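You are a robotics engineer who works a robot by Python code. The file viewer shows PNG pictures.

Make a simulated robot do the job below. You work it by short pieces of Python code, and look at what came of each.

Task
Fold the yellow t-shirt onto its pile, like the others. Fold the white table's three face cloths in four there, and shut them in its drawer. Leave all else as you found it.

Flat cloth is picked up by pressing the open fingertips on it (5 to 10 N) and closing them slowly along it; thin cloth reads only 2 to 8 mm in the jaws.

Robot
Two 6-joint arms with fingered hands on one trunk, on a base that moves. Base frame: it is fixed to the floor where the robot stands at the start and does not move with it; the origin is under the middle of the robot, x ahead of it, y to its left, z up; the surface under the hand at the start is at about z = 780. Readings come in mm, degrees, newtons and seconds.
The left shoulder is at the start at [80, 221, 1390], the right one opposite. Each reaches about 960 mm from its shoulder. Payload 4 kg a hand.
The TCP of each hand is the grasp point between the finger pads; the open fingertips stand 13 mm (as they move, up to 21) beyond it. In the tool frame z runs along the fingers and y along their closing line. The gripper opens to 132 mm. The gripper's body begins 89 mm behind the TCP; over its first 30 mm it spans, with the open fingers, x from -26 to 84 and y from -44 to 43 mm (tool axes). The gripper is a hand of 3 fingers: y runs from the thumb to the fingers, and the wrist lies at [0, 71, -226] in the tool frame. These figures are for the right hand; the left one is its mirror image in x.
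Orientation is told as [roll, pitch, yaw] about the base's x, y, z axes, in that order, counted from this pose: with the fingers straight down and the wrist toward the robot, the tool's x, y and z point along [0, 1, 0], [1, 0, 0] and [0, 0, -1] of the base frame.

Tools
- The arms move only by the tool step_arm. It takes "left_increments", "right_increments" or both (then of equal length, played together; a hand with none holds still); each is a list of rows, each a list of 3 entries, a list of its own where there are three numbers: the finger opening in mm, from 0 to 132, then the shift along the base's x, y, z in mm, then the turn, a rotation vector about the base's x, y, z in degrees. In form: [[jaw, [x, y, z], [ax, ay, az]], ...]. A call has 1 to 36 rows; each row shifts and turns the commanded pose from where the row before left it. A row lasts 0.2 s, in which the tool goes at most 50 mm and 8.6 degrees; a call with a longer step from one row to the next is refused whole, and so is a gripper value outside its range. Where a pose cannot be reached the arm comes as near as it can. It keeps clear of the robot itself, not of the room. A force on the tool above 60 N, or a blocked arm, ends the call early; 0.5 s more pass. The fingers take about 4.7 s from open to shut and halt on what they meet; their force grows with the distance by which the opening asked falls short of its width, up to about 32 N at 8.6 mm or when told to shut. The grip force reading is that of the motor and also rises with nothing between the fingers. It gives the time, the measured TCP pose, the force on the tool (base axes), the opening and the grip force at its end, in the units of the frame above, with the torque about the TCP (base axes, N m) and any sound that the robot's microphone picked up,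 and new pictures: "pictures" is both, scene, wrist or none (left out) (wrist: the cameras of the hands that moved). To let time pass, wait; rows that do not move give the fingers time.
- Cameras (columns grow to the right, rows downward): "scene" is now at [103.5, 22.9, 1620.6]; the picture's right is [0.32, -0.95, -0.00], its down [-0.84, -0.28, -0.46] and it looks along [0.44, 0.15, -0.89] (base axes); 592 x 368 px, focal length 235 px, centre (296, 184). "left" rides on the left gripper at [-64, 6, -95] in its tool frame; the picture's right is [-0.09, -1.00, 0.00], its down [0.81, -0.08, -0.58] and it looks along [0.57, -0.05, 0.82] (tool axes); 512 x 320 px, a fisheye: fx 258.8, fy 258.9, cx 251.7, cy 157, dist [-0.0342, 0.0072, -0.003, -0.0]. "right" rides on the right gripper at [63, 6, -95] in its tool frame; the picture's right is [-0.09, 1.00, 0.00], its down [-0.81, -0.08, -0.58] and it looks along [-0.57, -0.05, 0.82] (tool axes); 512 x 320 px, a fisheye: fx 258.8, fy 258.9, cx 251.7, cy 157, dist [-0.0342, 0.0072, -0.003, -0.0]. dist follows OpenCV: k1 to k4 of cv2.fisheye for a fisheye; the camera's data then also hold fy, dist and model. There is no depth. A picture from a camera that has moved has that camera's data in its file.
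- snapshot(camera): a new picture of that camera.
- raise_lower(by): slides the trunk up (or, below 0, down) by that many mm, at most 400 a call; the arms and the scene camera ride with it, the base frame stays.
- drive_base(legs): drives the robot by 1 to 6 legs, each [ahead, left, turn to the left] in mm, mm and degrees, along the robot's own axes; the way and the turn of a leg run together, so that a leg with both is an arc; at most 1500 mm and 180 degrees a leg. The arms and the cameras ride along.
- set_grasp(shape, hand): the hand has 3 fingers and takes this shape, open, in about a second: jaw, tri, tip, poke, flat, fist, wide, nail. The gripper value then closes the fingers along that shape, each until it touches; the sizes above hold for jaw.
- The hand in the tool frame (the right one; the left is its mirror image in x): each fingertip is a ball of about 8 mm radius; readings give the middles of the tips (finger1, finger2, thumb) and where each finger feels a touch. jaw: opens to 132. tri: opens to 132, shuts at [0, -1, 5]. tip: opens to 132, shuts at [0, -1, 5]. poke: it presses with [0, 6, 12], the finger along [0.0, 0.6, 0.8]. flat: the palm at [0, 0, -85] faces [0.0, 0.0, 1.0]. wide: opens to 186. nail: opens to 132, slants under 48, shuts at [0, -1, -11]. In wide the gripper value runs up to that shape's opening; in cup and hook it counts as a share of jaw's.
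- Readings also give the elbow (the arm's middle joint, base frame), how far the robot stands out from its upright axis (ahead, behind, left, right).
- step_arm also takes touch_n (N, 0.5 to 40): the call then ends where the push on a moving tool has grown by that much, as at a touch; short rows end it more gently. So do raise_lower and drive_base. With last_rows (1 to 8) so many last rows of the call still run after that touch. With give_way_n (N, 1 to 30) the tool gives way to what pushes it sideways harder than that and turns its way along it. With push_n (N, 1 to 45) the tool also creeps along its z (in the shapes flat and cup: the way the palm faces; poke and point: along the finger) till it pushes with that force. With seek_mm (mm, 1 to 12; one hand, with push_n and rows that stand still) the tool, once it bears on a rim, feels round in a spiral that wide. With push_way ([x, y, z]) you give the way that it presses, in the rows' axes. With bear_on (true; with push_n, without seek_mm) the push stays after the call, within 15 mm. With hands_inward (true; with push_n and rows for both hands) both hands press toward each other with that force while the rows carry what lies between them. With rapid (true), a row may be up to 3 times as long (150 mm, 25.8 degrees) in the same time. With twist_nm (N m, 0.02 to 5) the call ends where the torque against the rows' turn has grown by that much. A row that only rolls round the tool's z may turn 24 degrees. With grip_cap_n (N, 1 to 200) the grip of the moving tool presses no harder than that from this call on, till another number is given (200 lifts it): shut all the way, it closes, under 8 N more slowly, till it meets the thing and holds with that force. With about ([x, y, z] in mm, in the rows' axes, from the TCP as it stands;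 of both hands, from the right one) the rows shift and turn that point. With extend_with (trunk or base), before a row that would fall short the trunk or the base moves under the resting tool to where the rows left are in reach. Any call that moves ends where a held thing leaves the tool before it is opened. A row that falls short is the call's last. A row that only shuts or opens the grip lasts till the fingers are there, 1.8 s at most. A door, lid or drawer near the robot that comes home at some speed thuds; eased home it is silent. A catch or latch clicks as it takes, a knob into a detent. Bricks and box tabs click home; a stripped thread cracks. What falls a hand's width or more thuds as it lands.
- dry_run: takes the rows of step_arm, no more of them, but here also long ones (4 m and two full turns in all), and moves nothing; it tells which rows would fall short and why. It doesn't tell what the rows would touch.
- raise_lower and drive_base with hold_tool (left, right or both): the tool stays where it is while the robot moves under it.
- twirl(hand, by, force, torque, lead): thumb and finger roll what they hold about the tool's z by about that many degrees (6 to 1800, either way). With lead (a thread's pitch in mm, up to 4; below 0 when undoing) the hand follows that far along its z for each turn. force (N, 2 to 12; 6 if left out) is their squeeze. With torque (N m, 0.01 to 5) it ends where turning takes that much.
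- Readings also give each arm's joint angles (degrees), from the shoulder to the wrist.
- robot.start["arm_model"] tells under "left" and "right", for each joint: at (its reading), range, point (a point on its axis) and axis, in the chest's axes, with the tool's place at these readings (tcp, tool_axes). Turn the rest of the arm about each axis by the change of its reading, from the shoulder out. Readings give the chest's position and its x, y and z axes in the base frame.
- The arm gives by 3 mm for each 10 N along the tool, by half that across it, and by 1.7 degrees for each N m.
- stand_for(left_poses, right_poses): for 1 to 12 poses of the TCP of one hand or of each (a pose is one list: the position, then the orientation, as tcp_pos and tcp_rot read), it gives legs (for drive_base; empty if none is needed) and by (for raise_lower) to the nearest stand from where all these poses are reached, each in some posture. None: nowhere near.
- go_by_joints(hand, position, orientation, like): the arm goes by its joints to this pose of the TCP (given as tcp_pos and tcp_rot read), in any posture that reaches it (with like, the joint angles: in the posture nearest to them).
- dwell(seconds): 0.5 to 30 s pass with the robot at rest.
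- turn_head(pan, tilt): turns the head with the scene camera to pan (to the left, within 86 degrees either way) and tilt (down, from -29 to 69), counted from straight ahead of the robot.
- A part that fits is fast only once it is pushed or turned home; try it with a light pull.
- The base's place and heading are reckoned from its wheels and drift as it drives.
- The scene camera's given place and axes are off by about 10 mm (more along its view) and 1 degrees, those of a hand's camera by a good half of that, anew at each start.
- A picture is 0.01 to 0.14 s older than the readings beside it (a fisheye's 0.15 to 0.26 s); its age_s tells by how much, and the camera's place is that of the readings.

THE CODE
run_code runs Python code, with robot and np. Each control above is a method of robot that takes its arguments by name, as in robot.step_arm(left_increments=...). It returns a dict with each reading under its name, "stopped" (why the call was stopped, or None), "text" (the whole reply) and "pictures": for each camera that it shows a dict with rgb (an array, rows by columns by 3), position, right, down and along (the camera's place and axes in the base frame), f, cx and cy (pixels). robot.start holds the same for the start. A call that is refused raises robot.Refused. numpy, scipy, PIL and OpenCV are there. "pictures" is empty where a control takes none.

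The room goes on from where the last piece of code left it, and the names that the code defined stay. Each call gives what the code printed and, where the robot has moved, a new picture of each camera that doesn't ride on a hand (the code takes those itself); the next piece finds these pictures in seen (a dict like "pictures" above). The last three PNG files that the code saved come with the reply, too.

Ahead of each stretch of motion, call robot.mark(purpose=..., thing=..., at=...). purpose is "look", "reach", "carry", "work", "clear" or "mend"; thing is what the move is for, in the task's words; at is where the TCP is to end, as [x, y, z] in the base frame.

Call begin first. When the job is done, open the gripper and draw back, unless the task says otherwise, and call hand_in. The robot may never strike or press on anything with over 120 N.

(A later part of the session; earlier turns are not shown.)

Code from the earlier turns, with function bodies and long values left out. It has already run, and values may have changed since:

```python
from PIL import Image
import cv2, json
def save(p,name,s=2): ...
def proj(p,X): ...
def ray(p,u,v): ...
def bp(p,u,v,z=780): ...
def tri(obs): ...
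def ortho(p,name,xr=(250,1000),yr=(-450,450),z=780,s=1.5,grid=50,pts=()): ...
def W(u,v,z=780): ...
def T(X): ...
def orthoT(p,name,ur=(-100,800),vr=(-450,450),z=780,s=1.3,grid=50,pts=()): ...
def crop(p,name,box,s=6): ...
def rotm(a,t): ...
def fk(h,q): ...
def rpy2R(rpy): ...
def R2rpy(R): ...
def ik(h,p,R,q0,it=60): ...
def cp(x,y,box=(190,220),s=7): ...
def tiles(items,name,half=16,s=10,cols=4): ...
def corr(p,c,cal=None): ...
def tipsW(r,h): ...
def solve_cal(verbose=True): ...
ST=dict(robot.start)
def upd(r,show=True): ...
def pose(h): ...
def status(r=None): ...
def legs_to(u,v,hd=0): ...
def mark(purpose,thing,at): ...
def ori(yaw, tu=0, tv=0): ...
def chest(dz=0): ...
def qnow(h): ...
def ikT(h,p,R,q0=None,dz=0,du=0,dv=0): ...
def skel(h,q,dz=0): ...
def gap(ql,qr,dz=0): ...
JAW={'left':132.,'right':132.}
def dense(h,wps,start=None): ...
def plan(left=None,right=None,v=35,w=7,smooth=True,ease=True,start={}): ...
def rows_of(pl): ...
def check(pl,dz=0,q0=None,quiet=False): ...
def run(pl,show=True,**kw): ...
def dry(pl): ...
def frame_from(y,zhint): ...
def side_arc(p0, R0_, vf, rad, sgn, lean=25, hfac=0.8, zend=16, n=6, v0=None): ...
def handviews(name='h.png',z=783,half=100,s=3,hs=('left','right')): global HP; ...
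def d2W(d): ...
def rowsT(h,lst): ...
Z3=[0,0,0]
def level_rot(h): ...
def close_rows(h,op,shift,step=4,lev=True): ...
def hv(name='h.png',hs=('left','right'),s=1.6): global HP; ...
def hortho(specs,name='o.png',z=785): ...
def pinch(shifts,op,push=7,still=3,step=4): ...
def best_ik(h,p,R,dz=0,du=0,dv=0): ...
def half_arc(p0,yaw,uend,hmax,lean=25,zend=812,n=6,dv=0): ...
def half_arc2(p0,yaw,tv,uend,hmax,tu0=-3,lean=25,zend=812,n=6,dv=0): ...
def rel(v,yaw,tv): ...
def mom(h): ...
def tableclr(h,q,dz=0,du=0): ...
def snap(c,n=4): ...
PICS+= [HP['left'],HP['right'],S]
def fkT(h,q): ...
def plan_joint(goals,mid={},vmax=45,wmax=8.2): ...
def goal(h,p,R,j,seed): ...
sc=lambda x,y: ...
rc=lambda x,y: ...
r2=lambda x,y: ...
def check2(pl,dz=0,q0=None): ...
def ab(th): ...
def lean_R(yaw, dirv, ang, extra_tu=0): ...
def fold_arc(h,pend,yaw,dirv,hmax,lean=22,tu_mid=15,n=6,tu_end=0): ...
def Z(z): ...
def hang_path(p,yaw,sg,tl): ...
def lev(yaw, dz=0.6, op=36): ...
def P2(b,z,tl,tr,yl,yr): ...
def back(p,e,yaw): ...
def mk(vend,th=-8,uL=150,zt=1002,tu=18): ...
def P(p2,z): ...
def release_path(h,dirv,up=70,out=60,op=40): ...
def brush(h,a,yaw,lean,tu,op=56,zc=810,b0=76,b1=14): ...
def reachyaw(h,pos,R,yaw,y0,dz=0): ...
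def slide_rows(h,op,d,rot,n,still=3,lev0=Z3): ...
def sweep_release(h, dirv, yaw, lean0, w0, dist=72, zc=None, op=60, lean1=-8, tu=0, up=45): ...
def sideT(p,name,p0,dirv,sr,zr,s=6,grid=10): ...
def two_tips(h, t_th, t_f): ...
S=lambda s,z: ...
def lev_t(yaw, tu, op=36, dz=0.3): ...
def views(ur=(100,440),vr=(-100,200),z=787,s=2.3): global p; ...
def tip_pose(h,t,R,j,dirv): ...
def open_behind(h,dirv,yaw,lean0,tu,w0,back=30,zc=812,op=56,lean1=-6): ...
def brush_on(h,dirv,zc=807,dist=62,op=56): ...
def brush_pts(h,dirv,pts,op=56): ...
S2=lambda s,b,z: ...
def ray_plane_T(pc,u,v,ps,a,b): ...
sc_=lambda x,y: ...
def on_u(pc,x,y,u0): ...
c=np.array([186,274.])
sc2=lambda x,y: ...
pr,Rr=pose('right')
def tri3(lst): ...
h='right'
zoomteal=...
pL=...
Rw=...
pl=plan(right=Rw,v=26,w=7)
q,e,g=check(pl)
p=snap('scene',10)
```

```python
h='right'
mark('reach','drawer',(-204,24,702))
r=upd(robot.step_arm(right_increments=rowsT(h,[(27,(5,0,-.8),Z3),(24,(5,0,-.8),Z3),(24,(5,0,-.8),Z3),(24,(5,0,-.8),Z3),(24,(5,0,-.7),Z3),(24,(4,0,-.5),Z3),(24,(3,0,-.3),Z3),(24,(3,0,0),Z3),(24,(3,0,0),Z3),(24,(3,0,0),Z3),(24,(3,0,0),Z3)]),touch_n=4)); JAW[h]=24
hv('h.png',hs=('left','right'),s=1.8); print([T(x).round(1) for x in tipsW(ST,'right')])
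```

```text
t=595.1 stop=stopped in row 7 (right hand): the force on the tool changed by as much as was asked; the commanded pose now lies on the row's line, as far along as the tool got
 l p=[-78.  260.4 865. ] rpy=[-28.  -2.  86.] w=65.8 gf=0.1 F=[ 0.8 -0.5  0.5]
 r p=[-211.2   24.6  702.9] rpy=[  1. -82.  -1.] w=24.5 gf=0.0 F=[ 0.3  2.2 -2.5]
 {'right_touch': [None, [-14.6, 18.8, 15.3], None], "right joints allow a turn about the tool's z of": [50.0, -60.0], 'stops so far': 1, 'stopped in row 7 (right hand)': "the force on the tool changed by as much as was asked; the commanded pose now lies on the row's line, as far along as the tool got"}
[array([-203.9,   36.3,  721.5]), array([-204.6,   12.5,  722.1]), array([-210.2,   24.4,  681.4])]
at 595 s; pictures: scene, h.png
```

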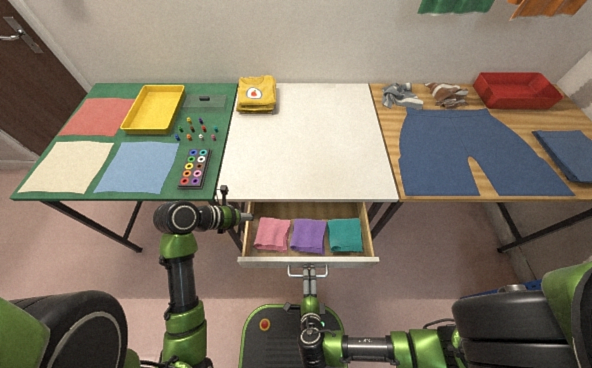

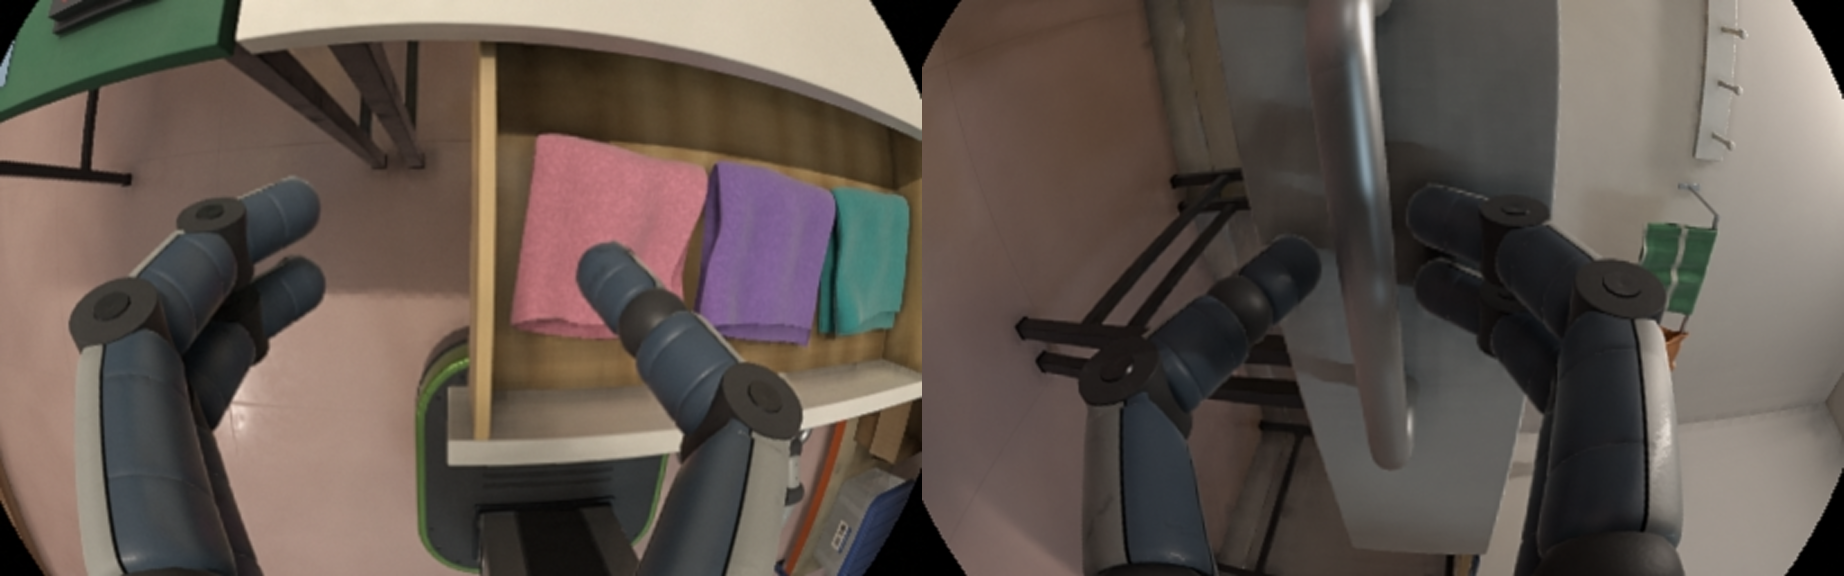

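```python
mark('work','drawer',(22,24,703))
st=[2,5,9,14,18,21,22,22,22,21,18,14,10,7,5]
print(sum(st))
pl=plan(right=[((25,24.5,703),None,24)],v=20); q,e,g=check(pl)
if e<3 and g>10:
    r=upd(robot.step_arm(right_increments=rowsT(h,[(24,(s,0,0),Z3) for s in st])))
    p=snap('scene',6); hv('h.png',hs=('left','right'),s=1.8)
```

```text
210
rows 14 {'right': {'err': np.float64(0.1), 'margin': 21, 'dq': 6, 'q': [-35.0, -11.0, 87.0, -32.0, -45.0, 51.0]}} gap 169 umax 0
t=598.4 stop=None
 l p=[-78.5 260.5 865.2] rpy=[-28.  -2.  86.] w=65.8 gf=0.1 F=[ 1.2 -0.   0.6]
 r p=[ -4.9  23.9 702.7] rpy=[  0. -82.  -0.] w=25.2 gf=0.1 F=[-8.2  0.9 -2. ]
 {'right_touch': [[10.3, 19.6, 14.1], [-12.8, 18.9, 13.5], None], "right joints allow a turn about the tool's z of": [50.0, -200.0], 'stops so far': 1}
at 598 s; pictures: scene, h.png
```

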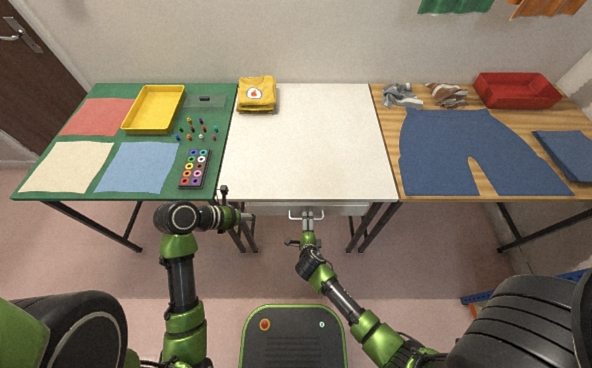

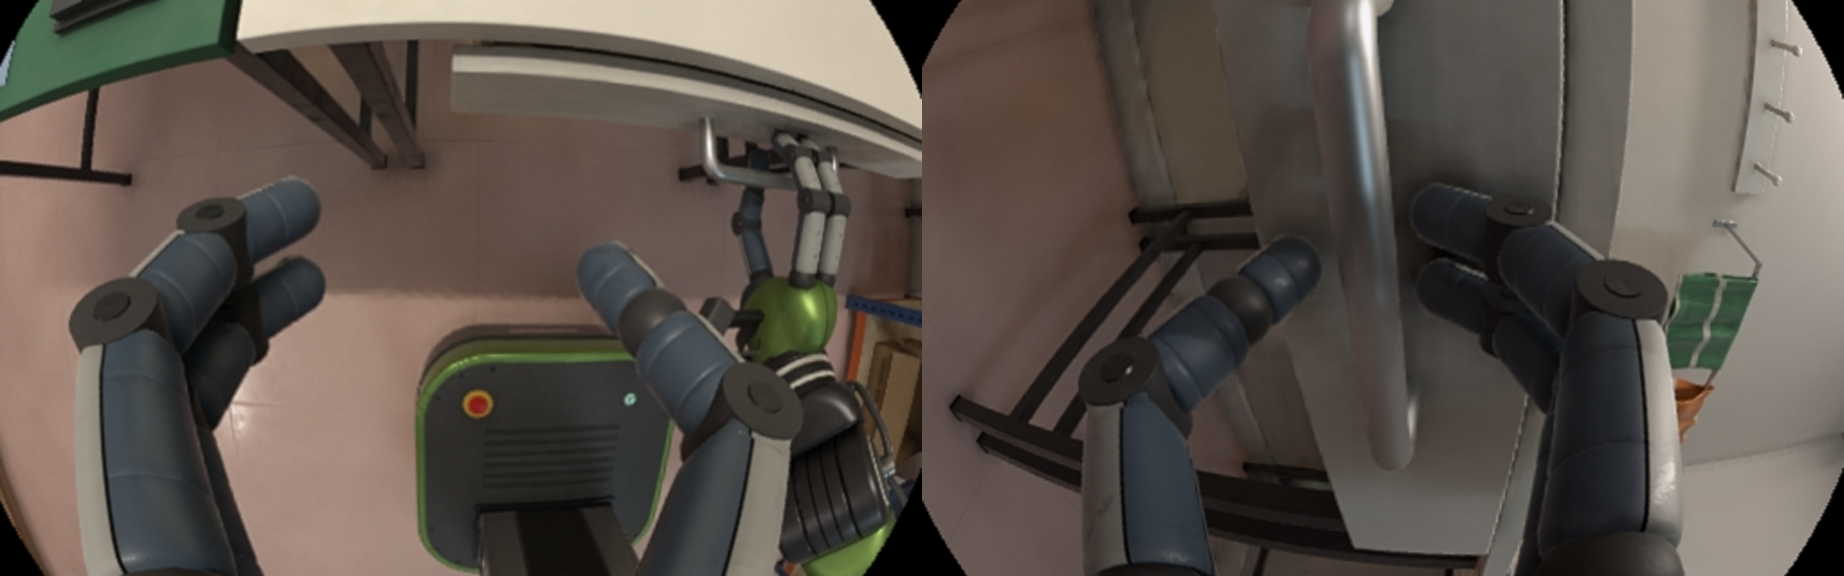

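```python
r=upd(robot.step_arm(right_increments=rowsT(h,[(24,(s,0,0),Z3) for s in [3,4,4,4,4,3,3,2,2,2,2,2,2,2,2]]),touch_n=9))
p=snap('scene',6); hv('h.png',hs=('left','right'),s=1.8); print([T(x).round(1) for x in tipsW(ST,'right')])
```

```text
t=601.4 stop=stopped in row 13 (right hand): the force on the tool changed by as much as was asked; the commanded pose now lies on the row's line, as far along as the tool got
 l p=[-77.9 260.9 865. ] rpy=[-28.  -2.  86.] w=65.8 gf=0.1 F=[ 0.6 -0.2  0.4]
 r p=[ 22.6  23.7 702.1] rpy=[  0. -82.  -0.] w=24.5 gf=0.0 F=[-5.2  2.2 -1.5]
 {'right_touch': [[8.7, 19.5, 14.7], [-14.0, 20.6, 14.0], None], "right joints allow a turn about the tool's z of": [50.0, -200.0], 'heard': 'thud', 'stops so far': 1, 'stopped in row 13 (right hand)': "the force on the tool changed by as much as was asked; the commanded pose now lies on the row's line, as far along as the tool got"}
[array([ 30.9,  35.5, 721.2]), array([ 30.8,  11.3, 722.7]), array([ 23.6,  23.5, 680.6])]
at 601 s; pictures: scene, h.png
```

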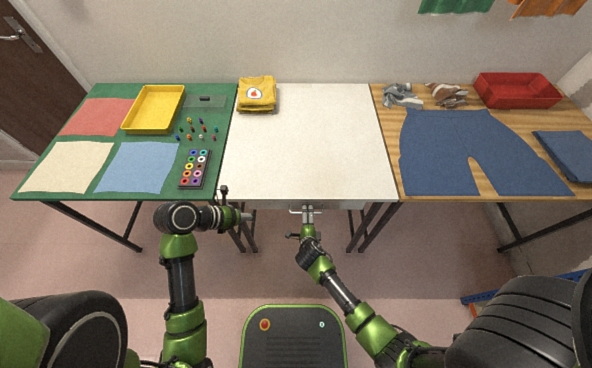

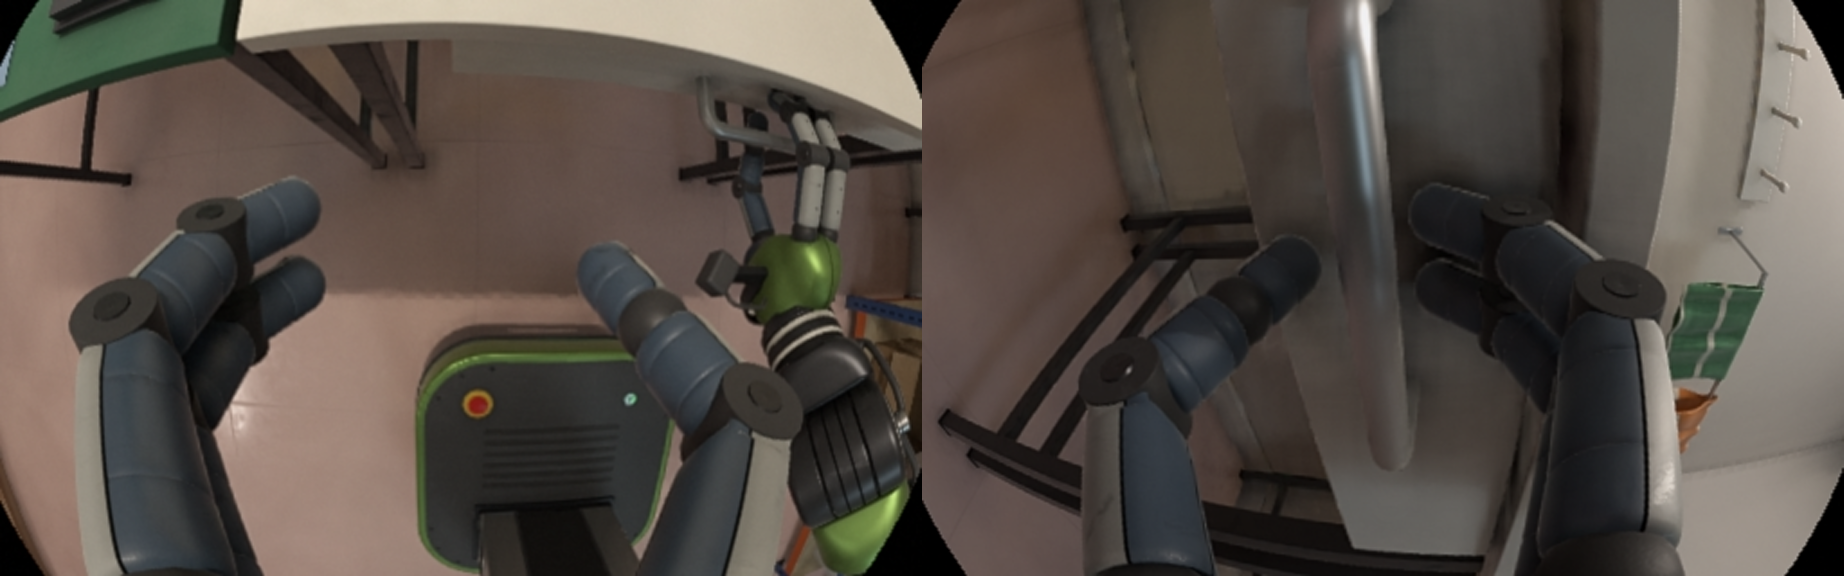

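```python
JAW[h]=24.5
pl=plan(right=[((12,24,704.5),None,29),((-30,24,709),None,32),((-75,15,722),ori(-2,76),52),((-130,-15,755),ori(-8,64),80)],v=26)
q,e,g=check(pl)
for i in range(len(pl['right'][0])): print(pl['right'][0][i].round(),round(pl['right'][2][i]),end='; ')
if e<3 and g>10:
    mark('clear','drawer',(-130,-15,755)); r=run(pl)
    p=snap('scene',12); Image.fromarray(cv2.resize(p['rgb'],None,fx=2.4,fy=2.4,interpolation=cv2.INTER_CUBIC)).save('s.png'); hv('h.png',hs=('left','right'),s=1.8)
    Image.fromarray(cv2.resize(robot.start['pictures']['scene']['rgb'],None,fx=2.4,fy=2.4,interpolation=cv2.INTER_CUBIC)).save('s0.png')
```

```text
rows 13 {'right': {'err': np.float64(0.2), 'margin': 25, 'dq': 4, 'q': [-42.0, -32.0, 122.0, -13.0, -68.0, 50.0]}} gap 168 umax 0
[ 23.  24. 702.] 24; [ 19.  24. 703.] 26; [  6.  24. 705.] 29; [-20.  24. 708.] 31; [-39.  24. 711.] 35; [-52.  22. 714.] 41; [-63.  19. 718.] 46; [-74.  15. 722.] 52; [-86.  11. 727.] 57; [-97.   6. 732.] 63; [-108.    0.  739.] 68; [-119.   -7.  746.] 74; [-126.  -12.  752.] 78; [-130.  -15.  755.] 80; t=604.6 stop=None
 l p=[-78.1 260.5 865.1] rpy=[-28.  -2.  86.] w=65.8 gf=0.0 F=[ 0.5 -0.   0.9]
 r p=[-127.4  -14.7  755.8] rpy=[ 16. -63. -18.] w=79.8 gf=0.0 F=[ 0.7  1.8 -2.2]
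 {"right joints allow a turn about the tool's z of": [80.0, -250.0], 'stops so far': 1}
at 605 s; pictures: scene, s.png, h.png, s0.png
```

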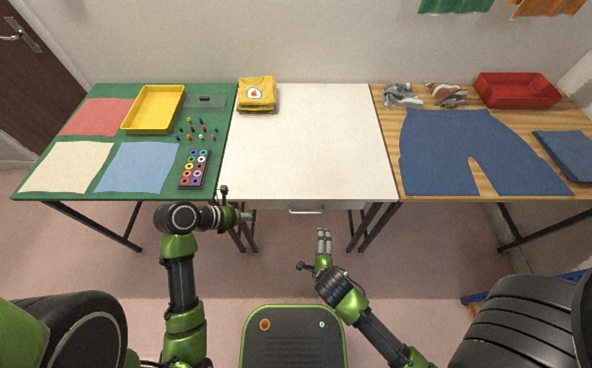

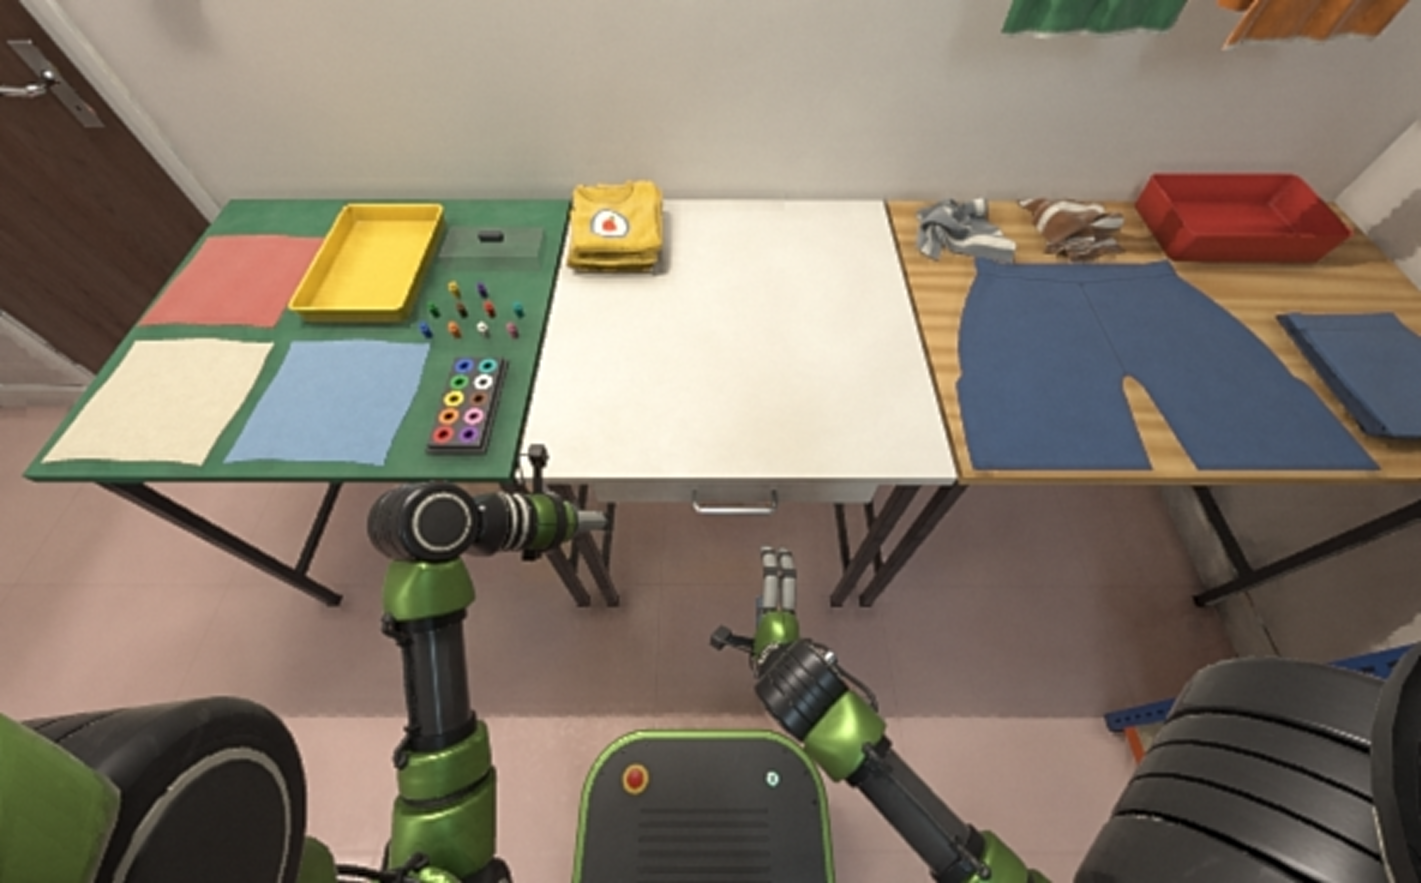

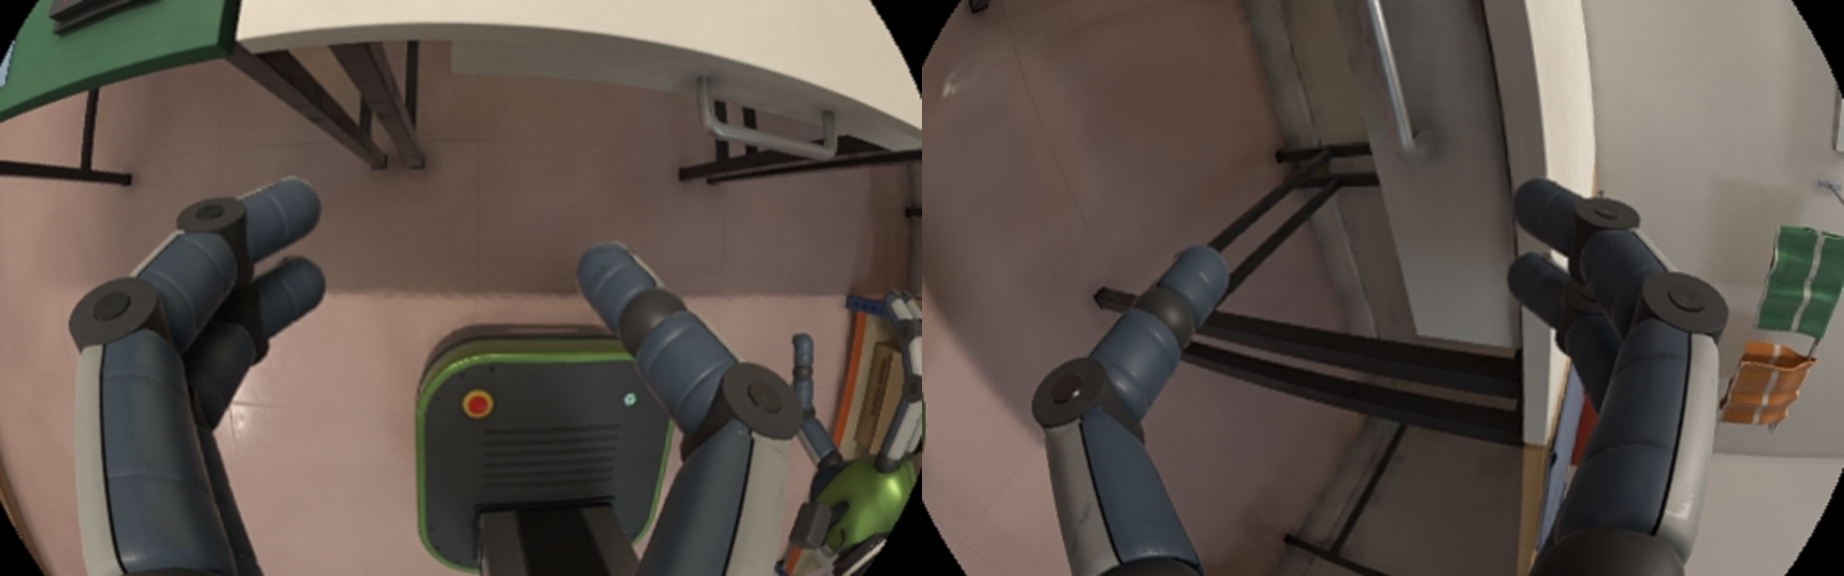

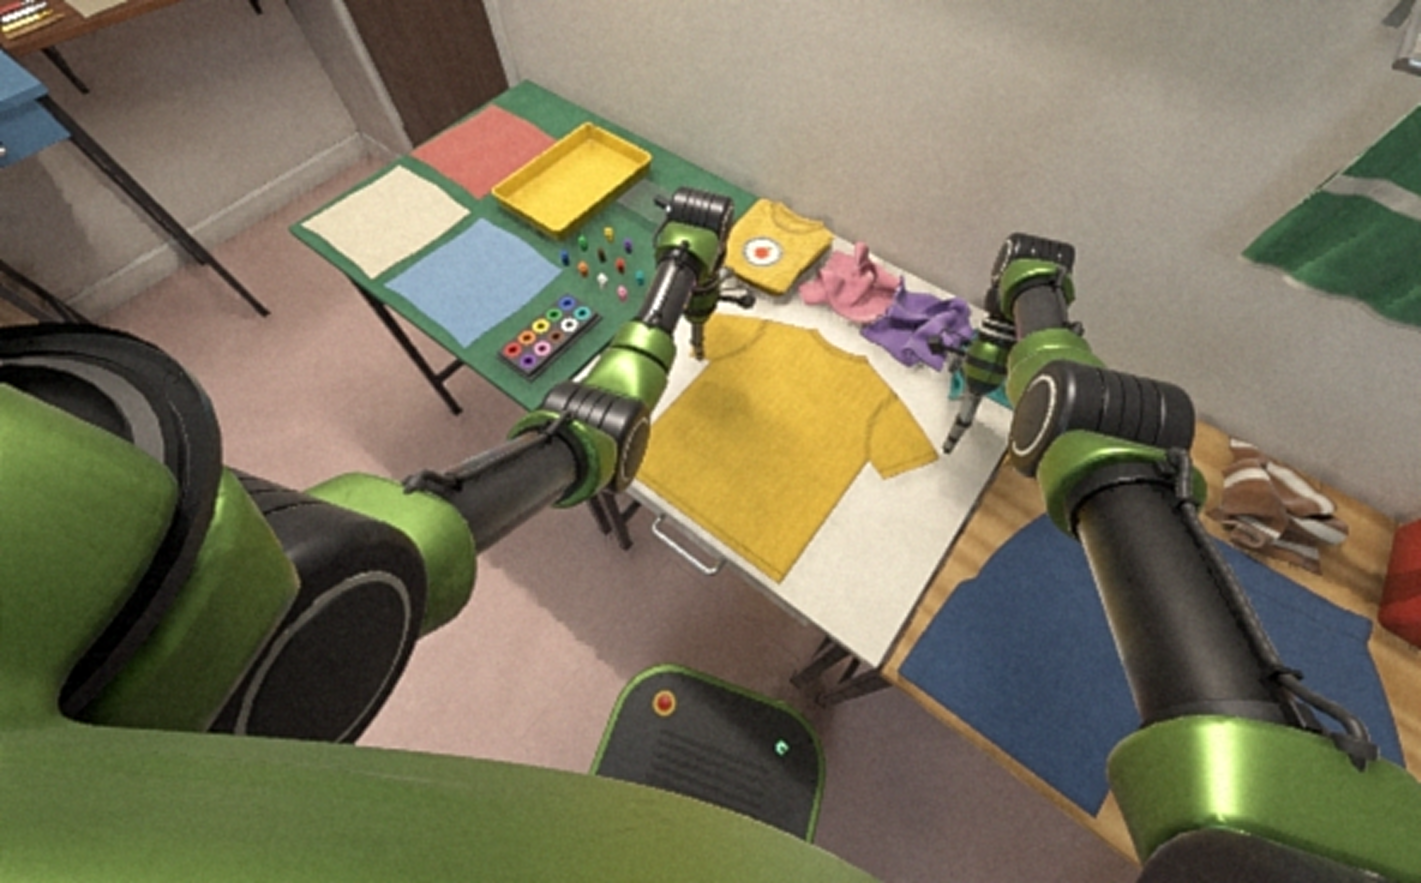

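```python
c=[(i,x['t'],T(x['position']).round()) for i,x in enumerate(PICS) if x['rgb'].shape[1]==592]
same=[i for i,t,ps in c if np.linalg.norm(ps-T(p['position']))<25]
print([(i,PICS[i]['t'],T(PICS[i]['position']).round().tolist()) for i in same[:6]])
ims=[orthoT(x,None,ur=(-60,80),vr=(-150,200),z=707.5,s=3,grid=20) for x in (PICS[same[0]],p)]
Image.fromarray(np.vstack(ims)).save('o.png')
Image.fromarray(cv2.resize(p['rgb'][62:128,222:296],None,fx=12,fy=12,interpolation=cv2.INTER_LANCZOS4)).save('c.png')
```

```text
Traceback (most recent call last):
  File "code216", line 1, in <module>
    c=[(i,x['t'],T(x['position']).round()) for i,x in enumerate(PICS) if x['rgb'].shape[1]==592]
          ~^^^^^
KeyError: 't'
at 605 s; pictures: none, as the robot has not moved
```

```python
same=[i for i,x in enumerate(PICS) if x['rgb'].shape[1]==592 and np.linalg.norm(T(x['position'])-T(p['position']))<25]
print([(i,PICS[i].get('t'),T(PICS[i]['position']).round().tolist()) for i in same[:8]])
ims=[orthoT(x,None,ur=(-60,80),vr=(-150,200),z=707.5,s=3,grid=20) for x in (PICS[same[0]],p)]
Image.fromarray(np.vstack(ims)).save('o.png')
Image.fromarray(cv2.resize(p['rgb'][62:128,222:296],None,fx=12,fy=12,interpolation=cv2.INTER_LANCZOS4)).save('c.png')
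```

```text
[(217, 464.5, [-395.0, 75.0, 1542.0]), (219, 468.8, [-398.0, 77.0, 1542.0]), (222, 481.4, [-396.0, 77.0, 1542.0]), (225, 493.6, [-396.0, 77.0, 1542.0]), (227, 496.8, [-395.0, 77.0, 1542.0]), (230, 502.3, [-396.0, 76.0, 1542.0]), (232, 504.5, [-396.0, 76.0, 1542.0]), (234, 505.6, [-398.0, 76.0, 1542.0])]
at 605 s; pictures: o.png, c.png
```

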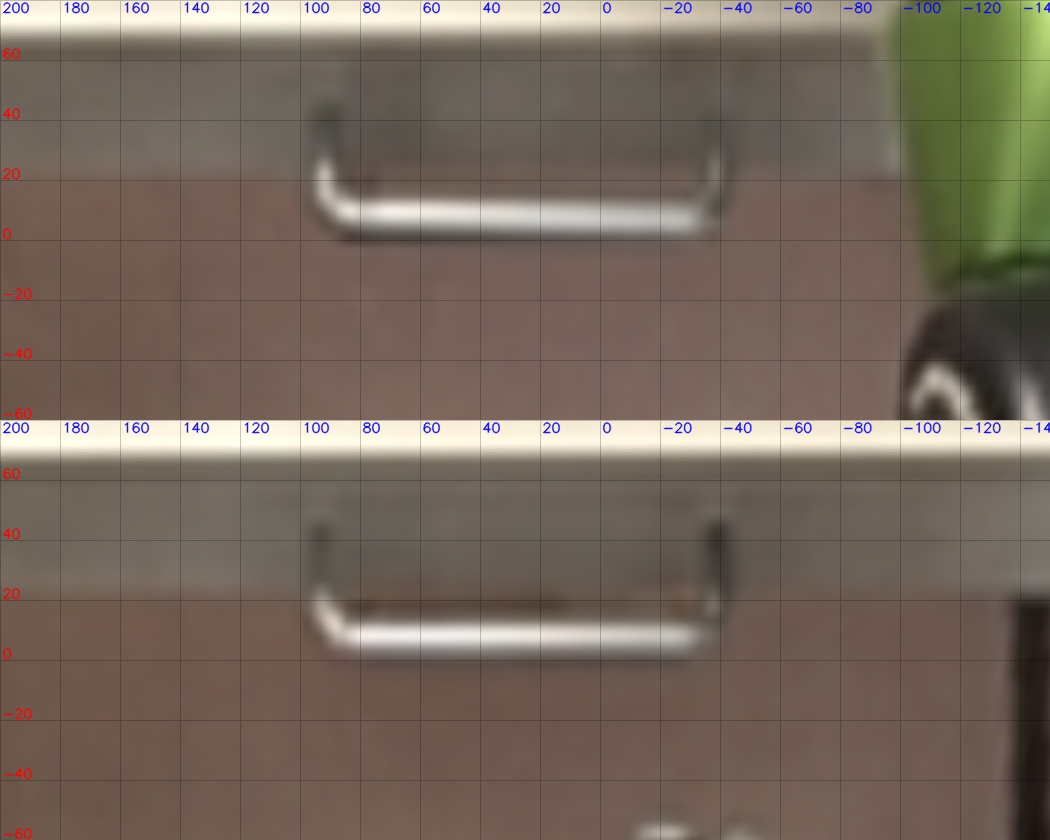

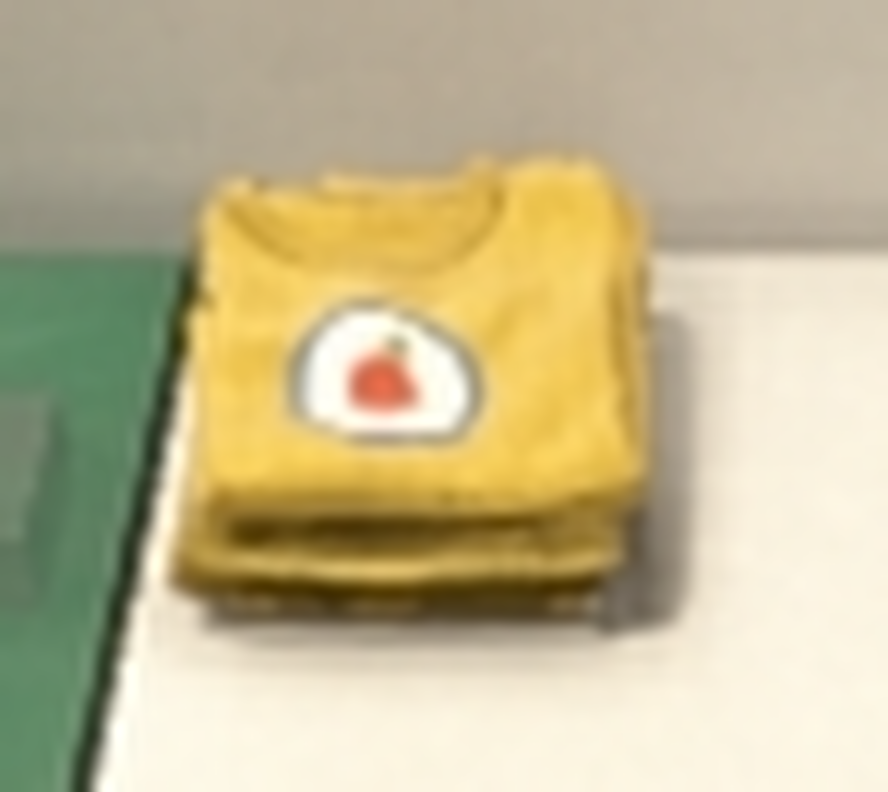

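Request:
hand_in()

```text
Handed in.
```

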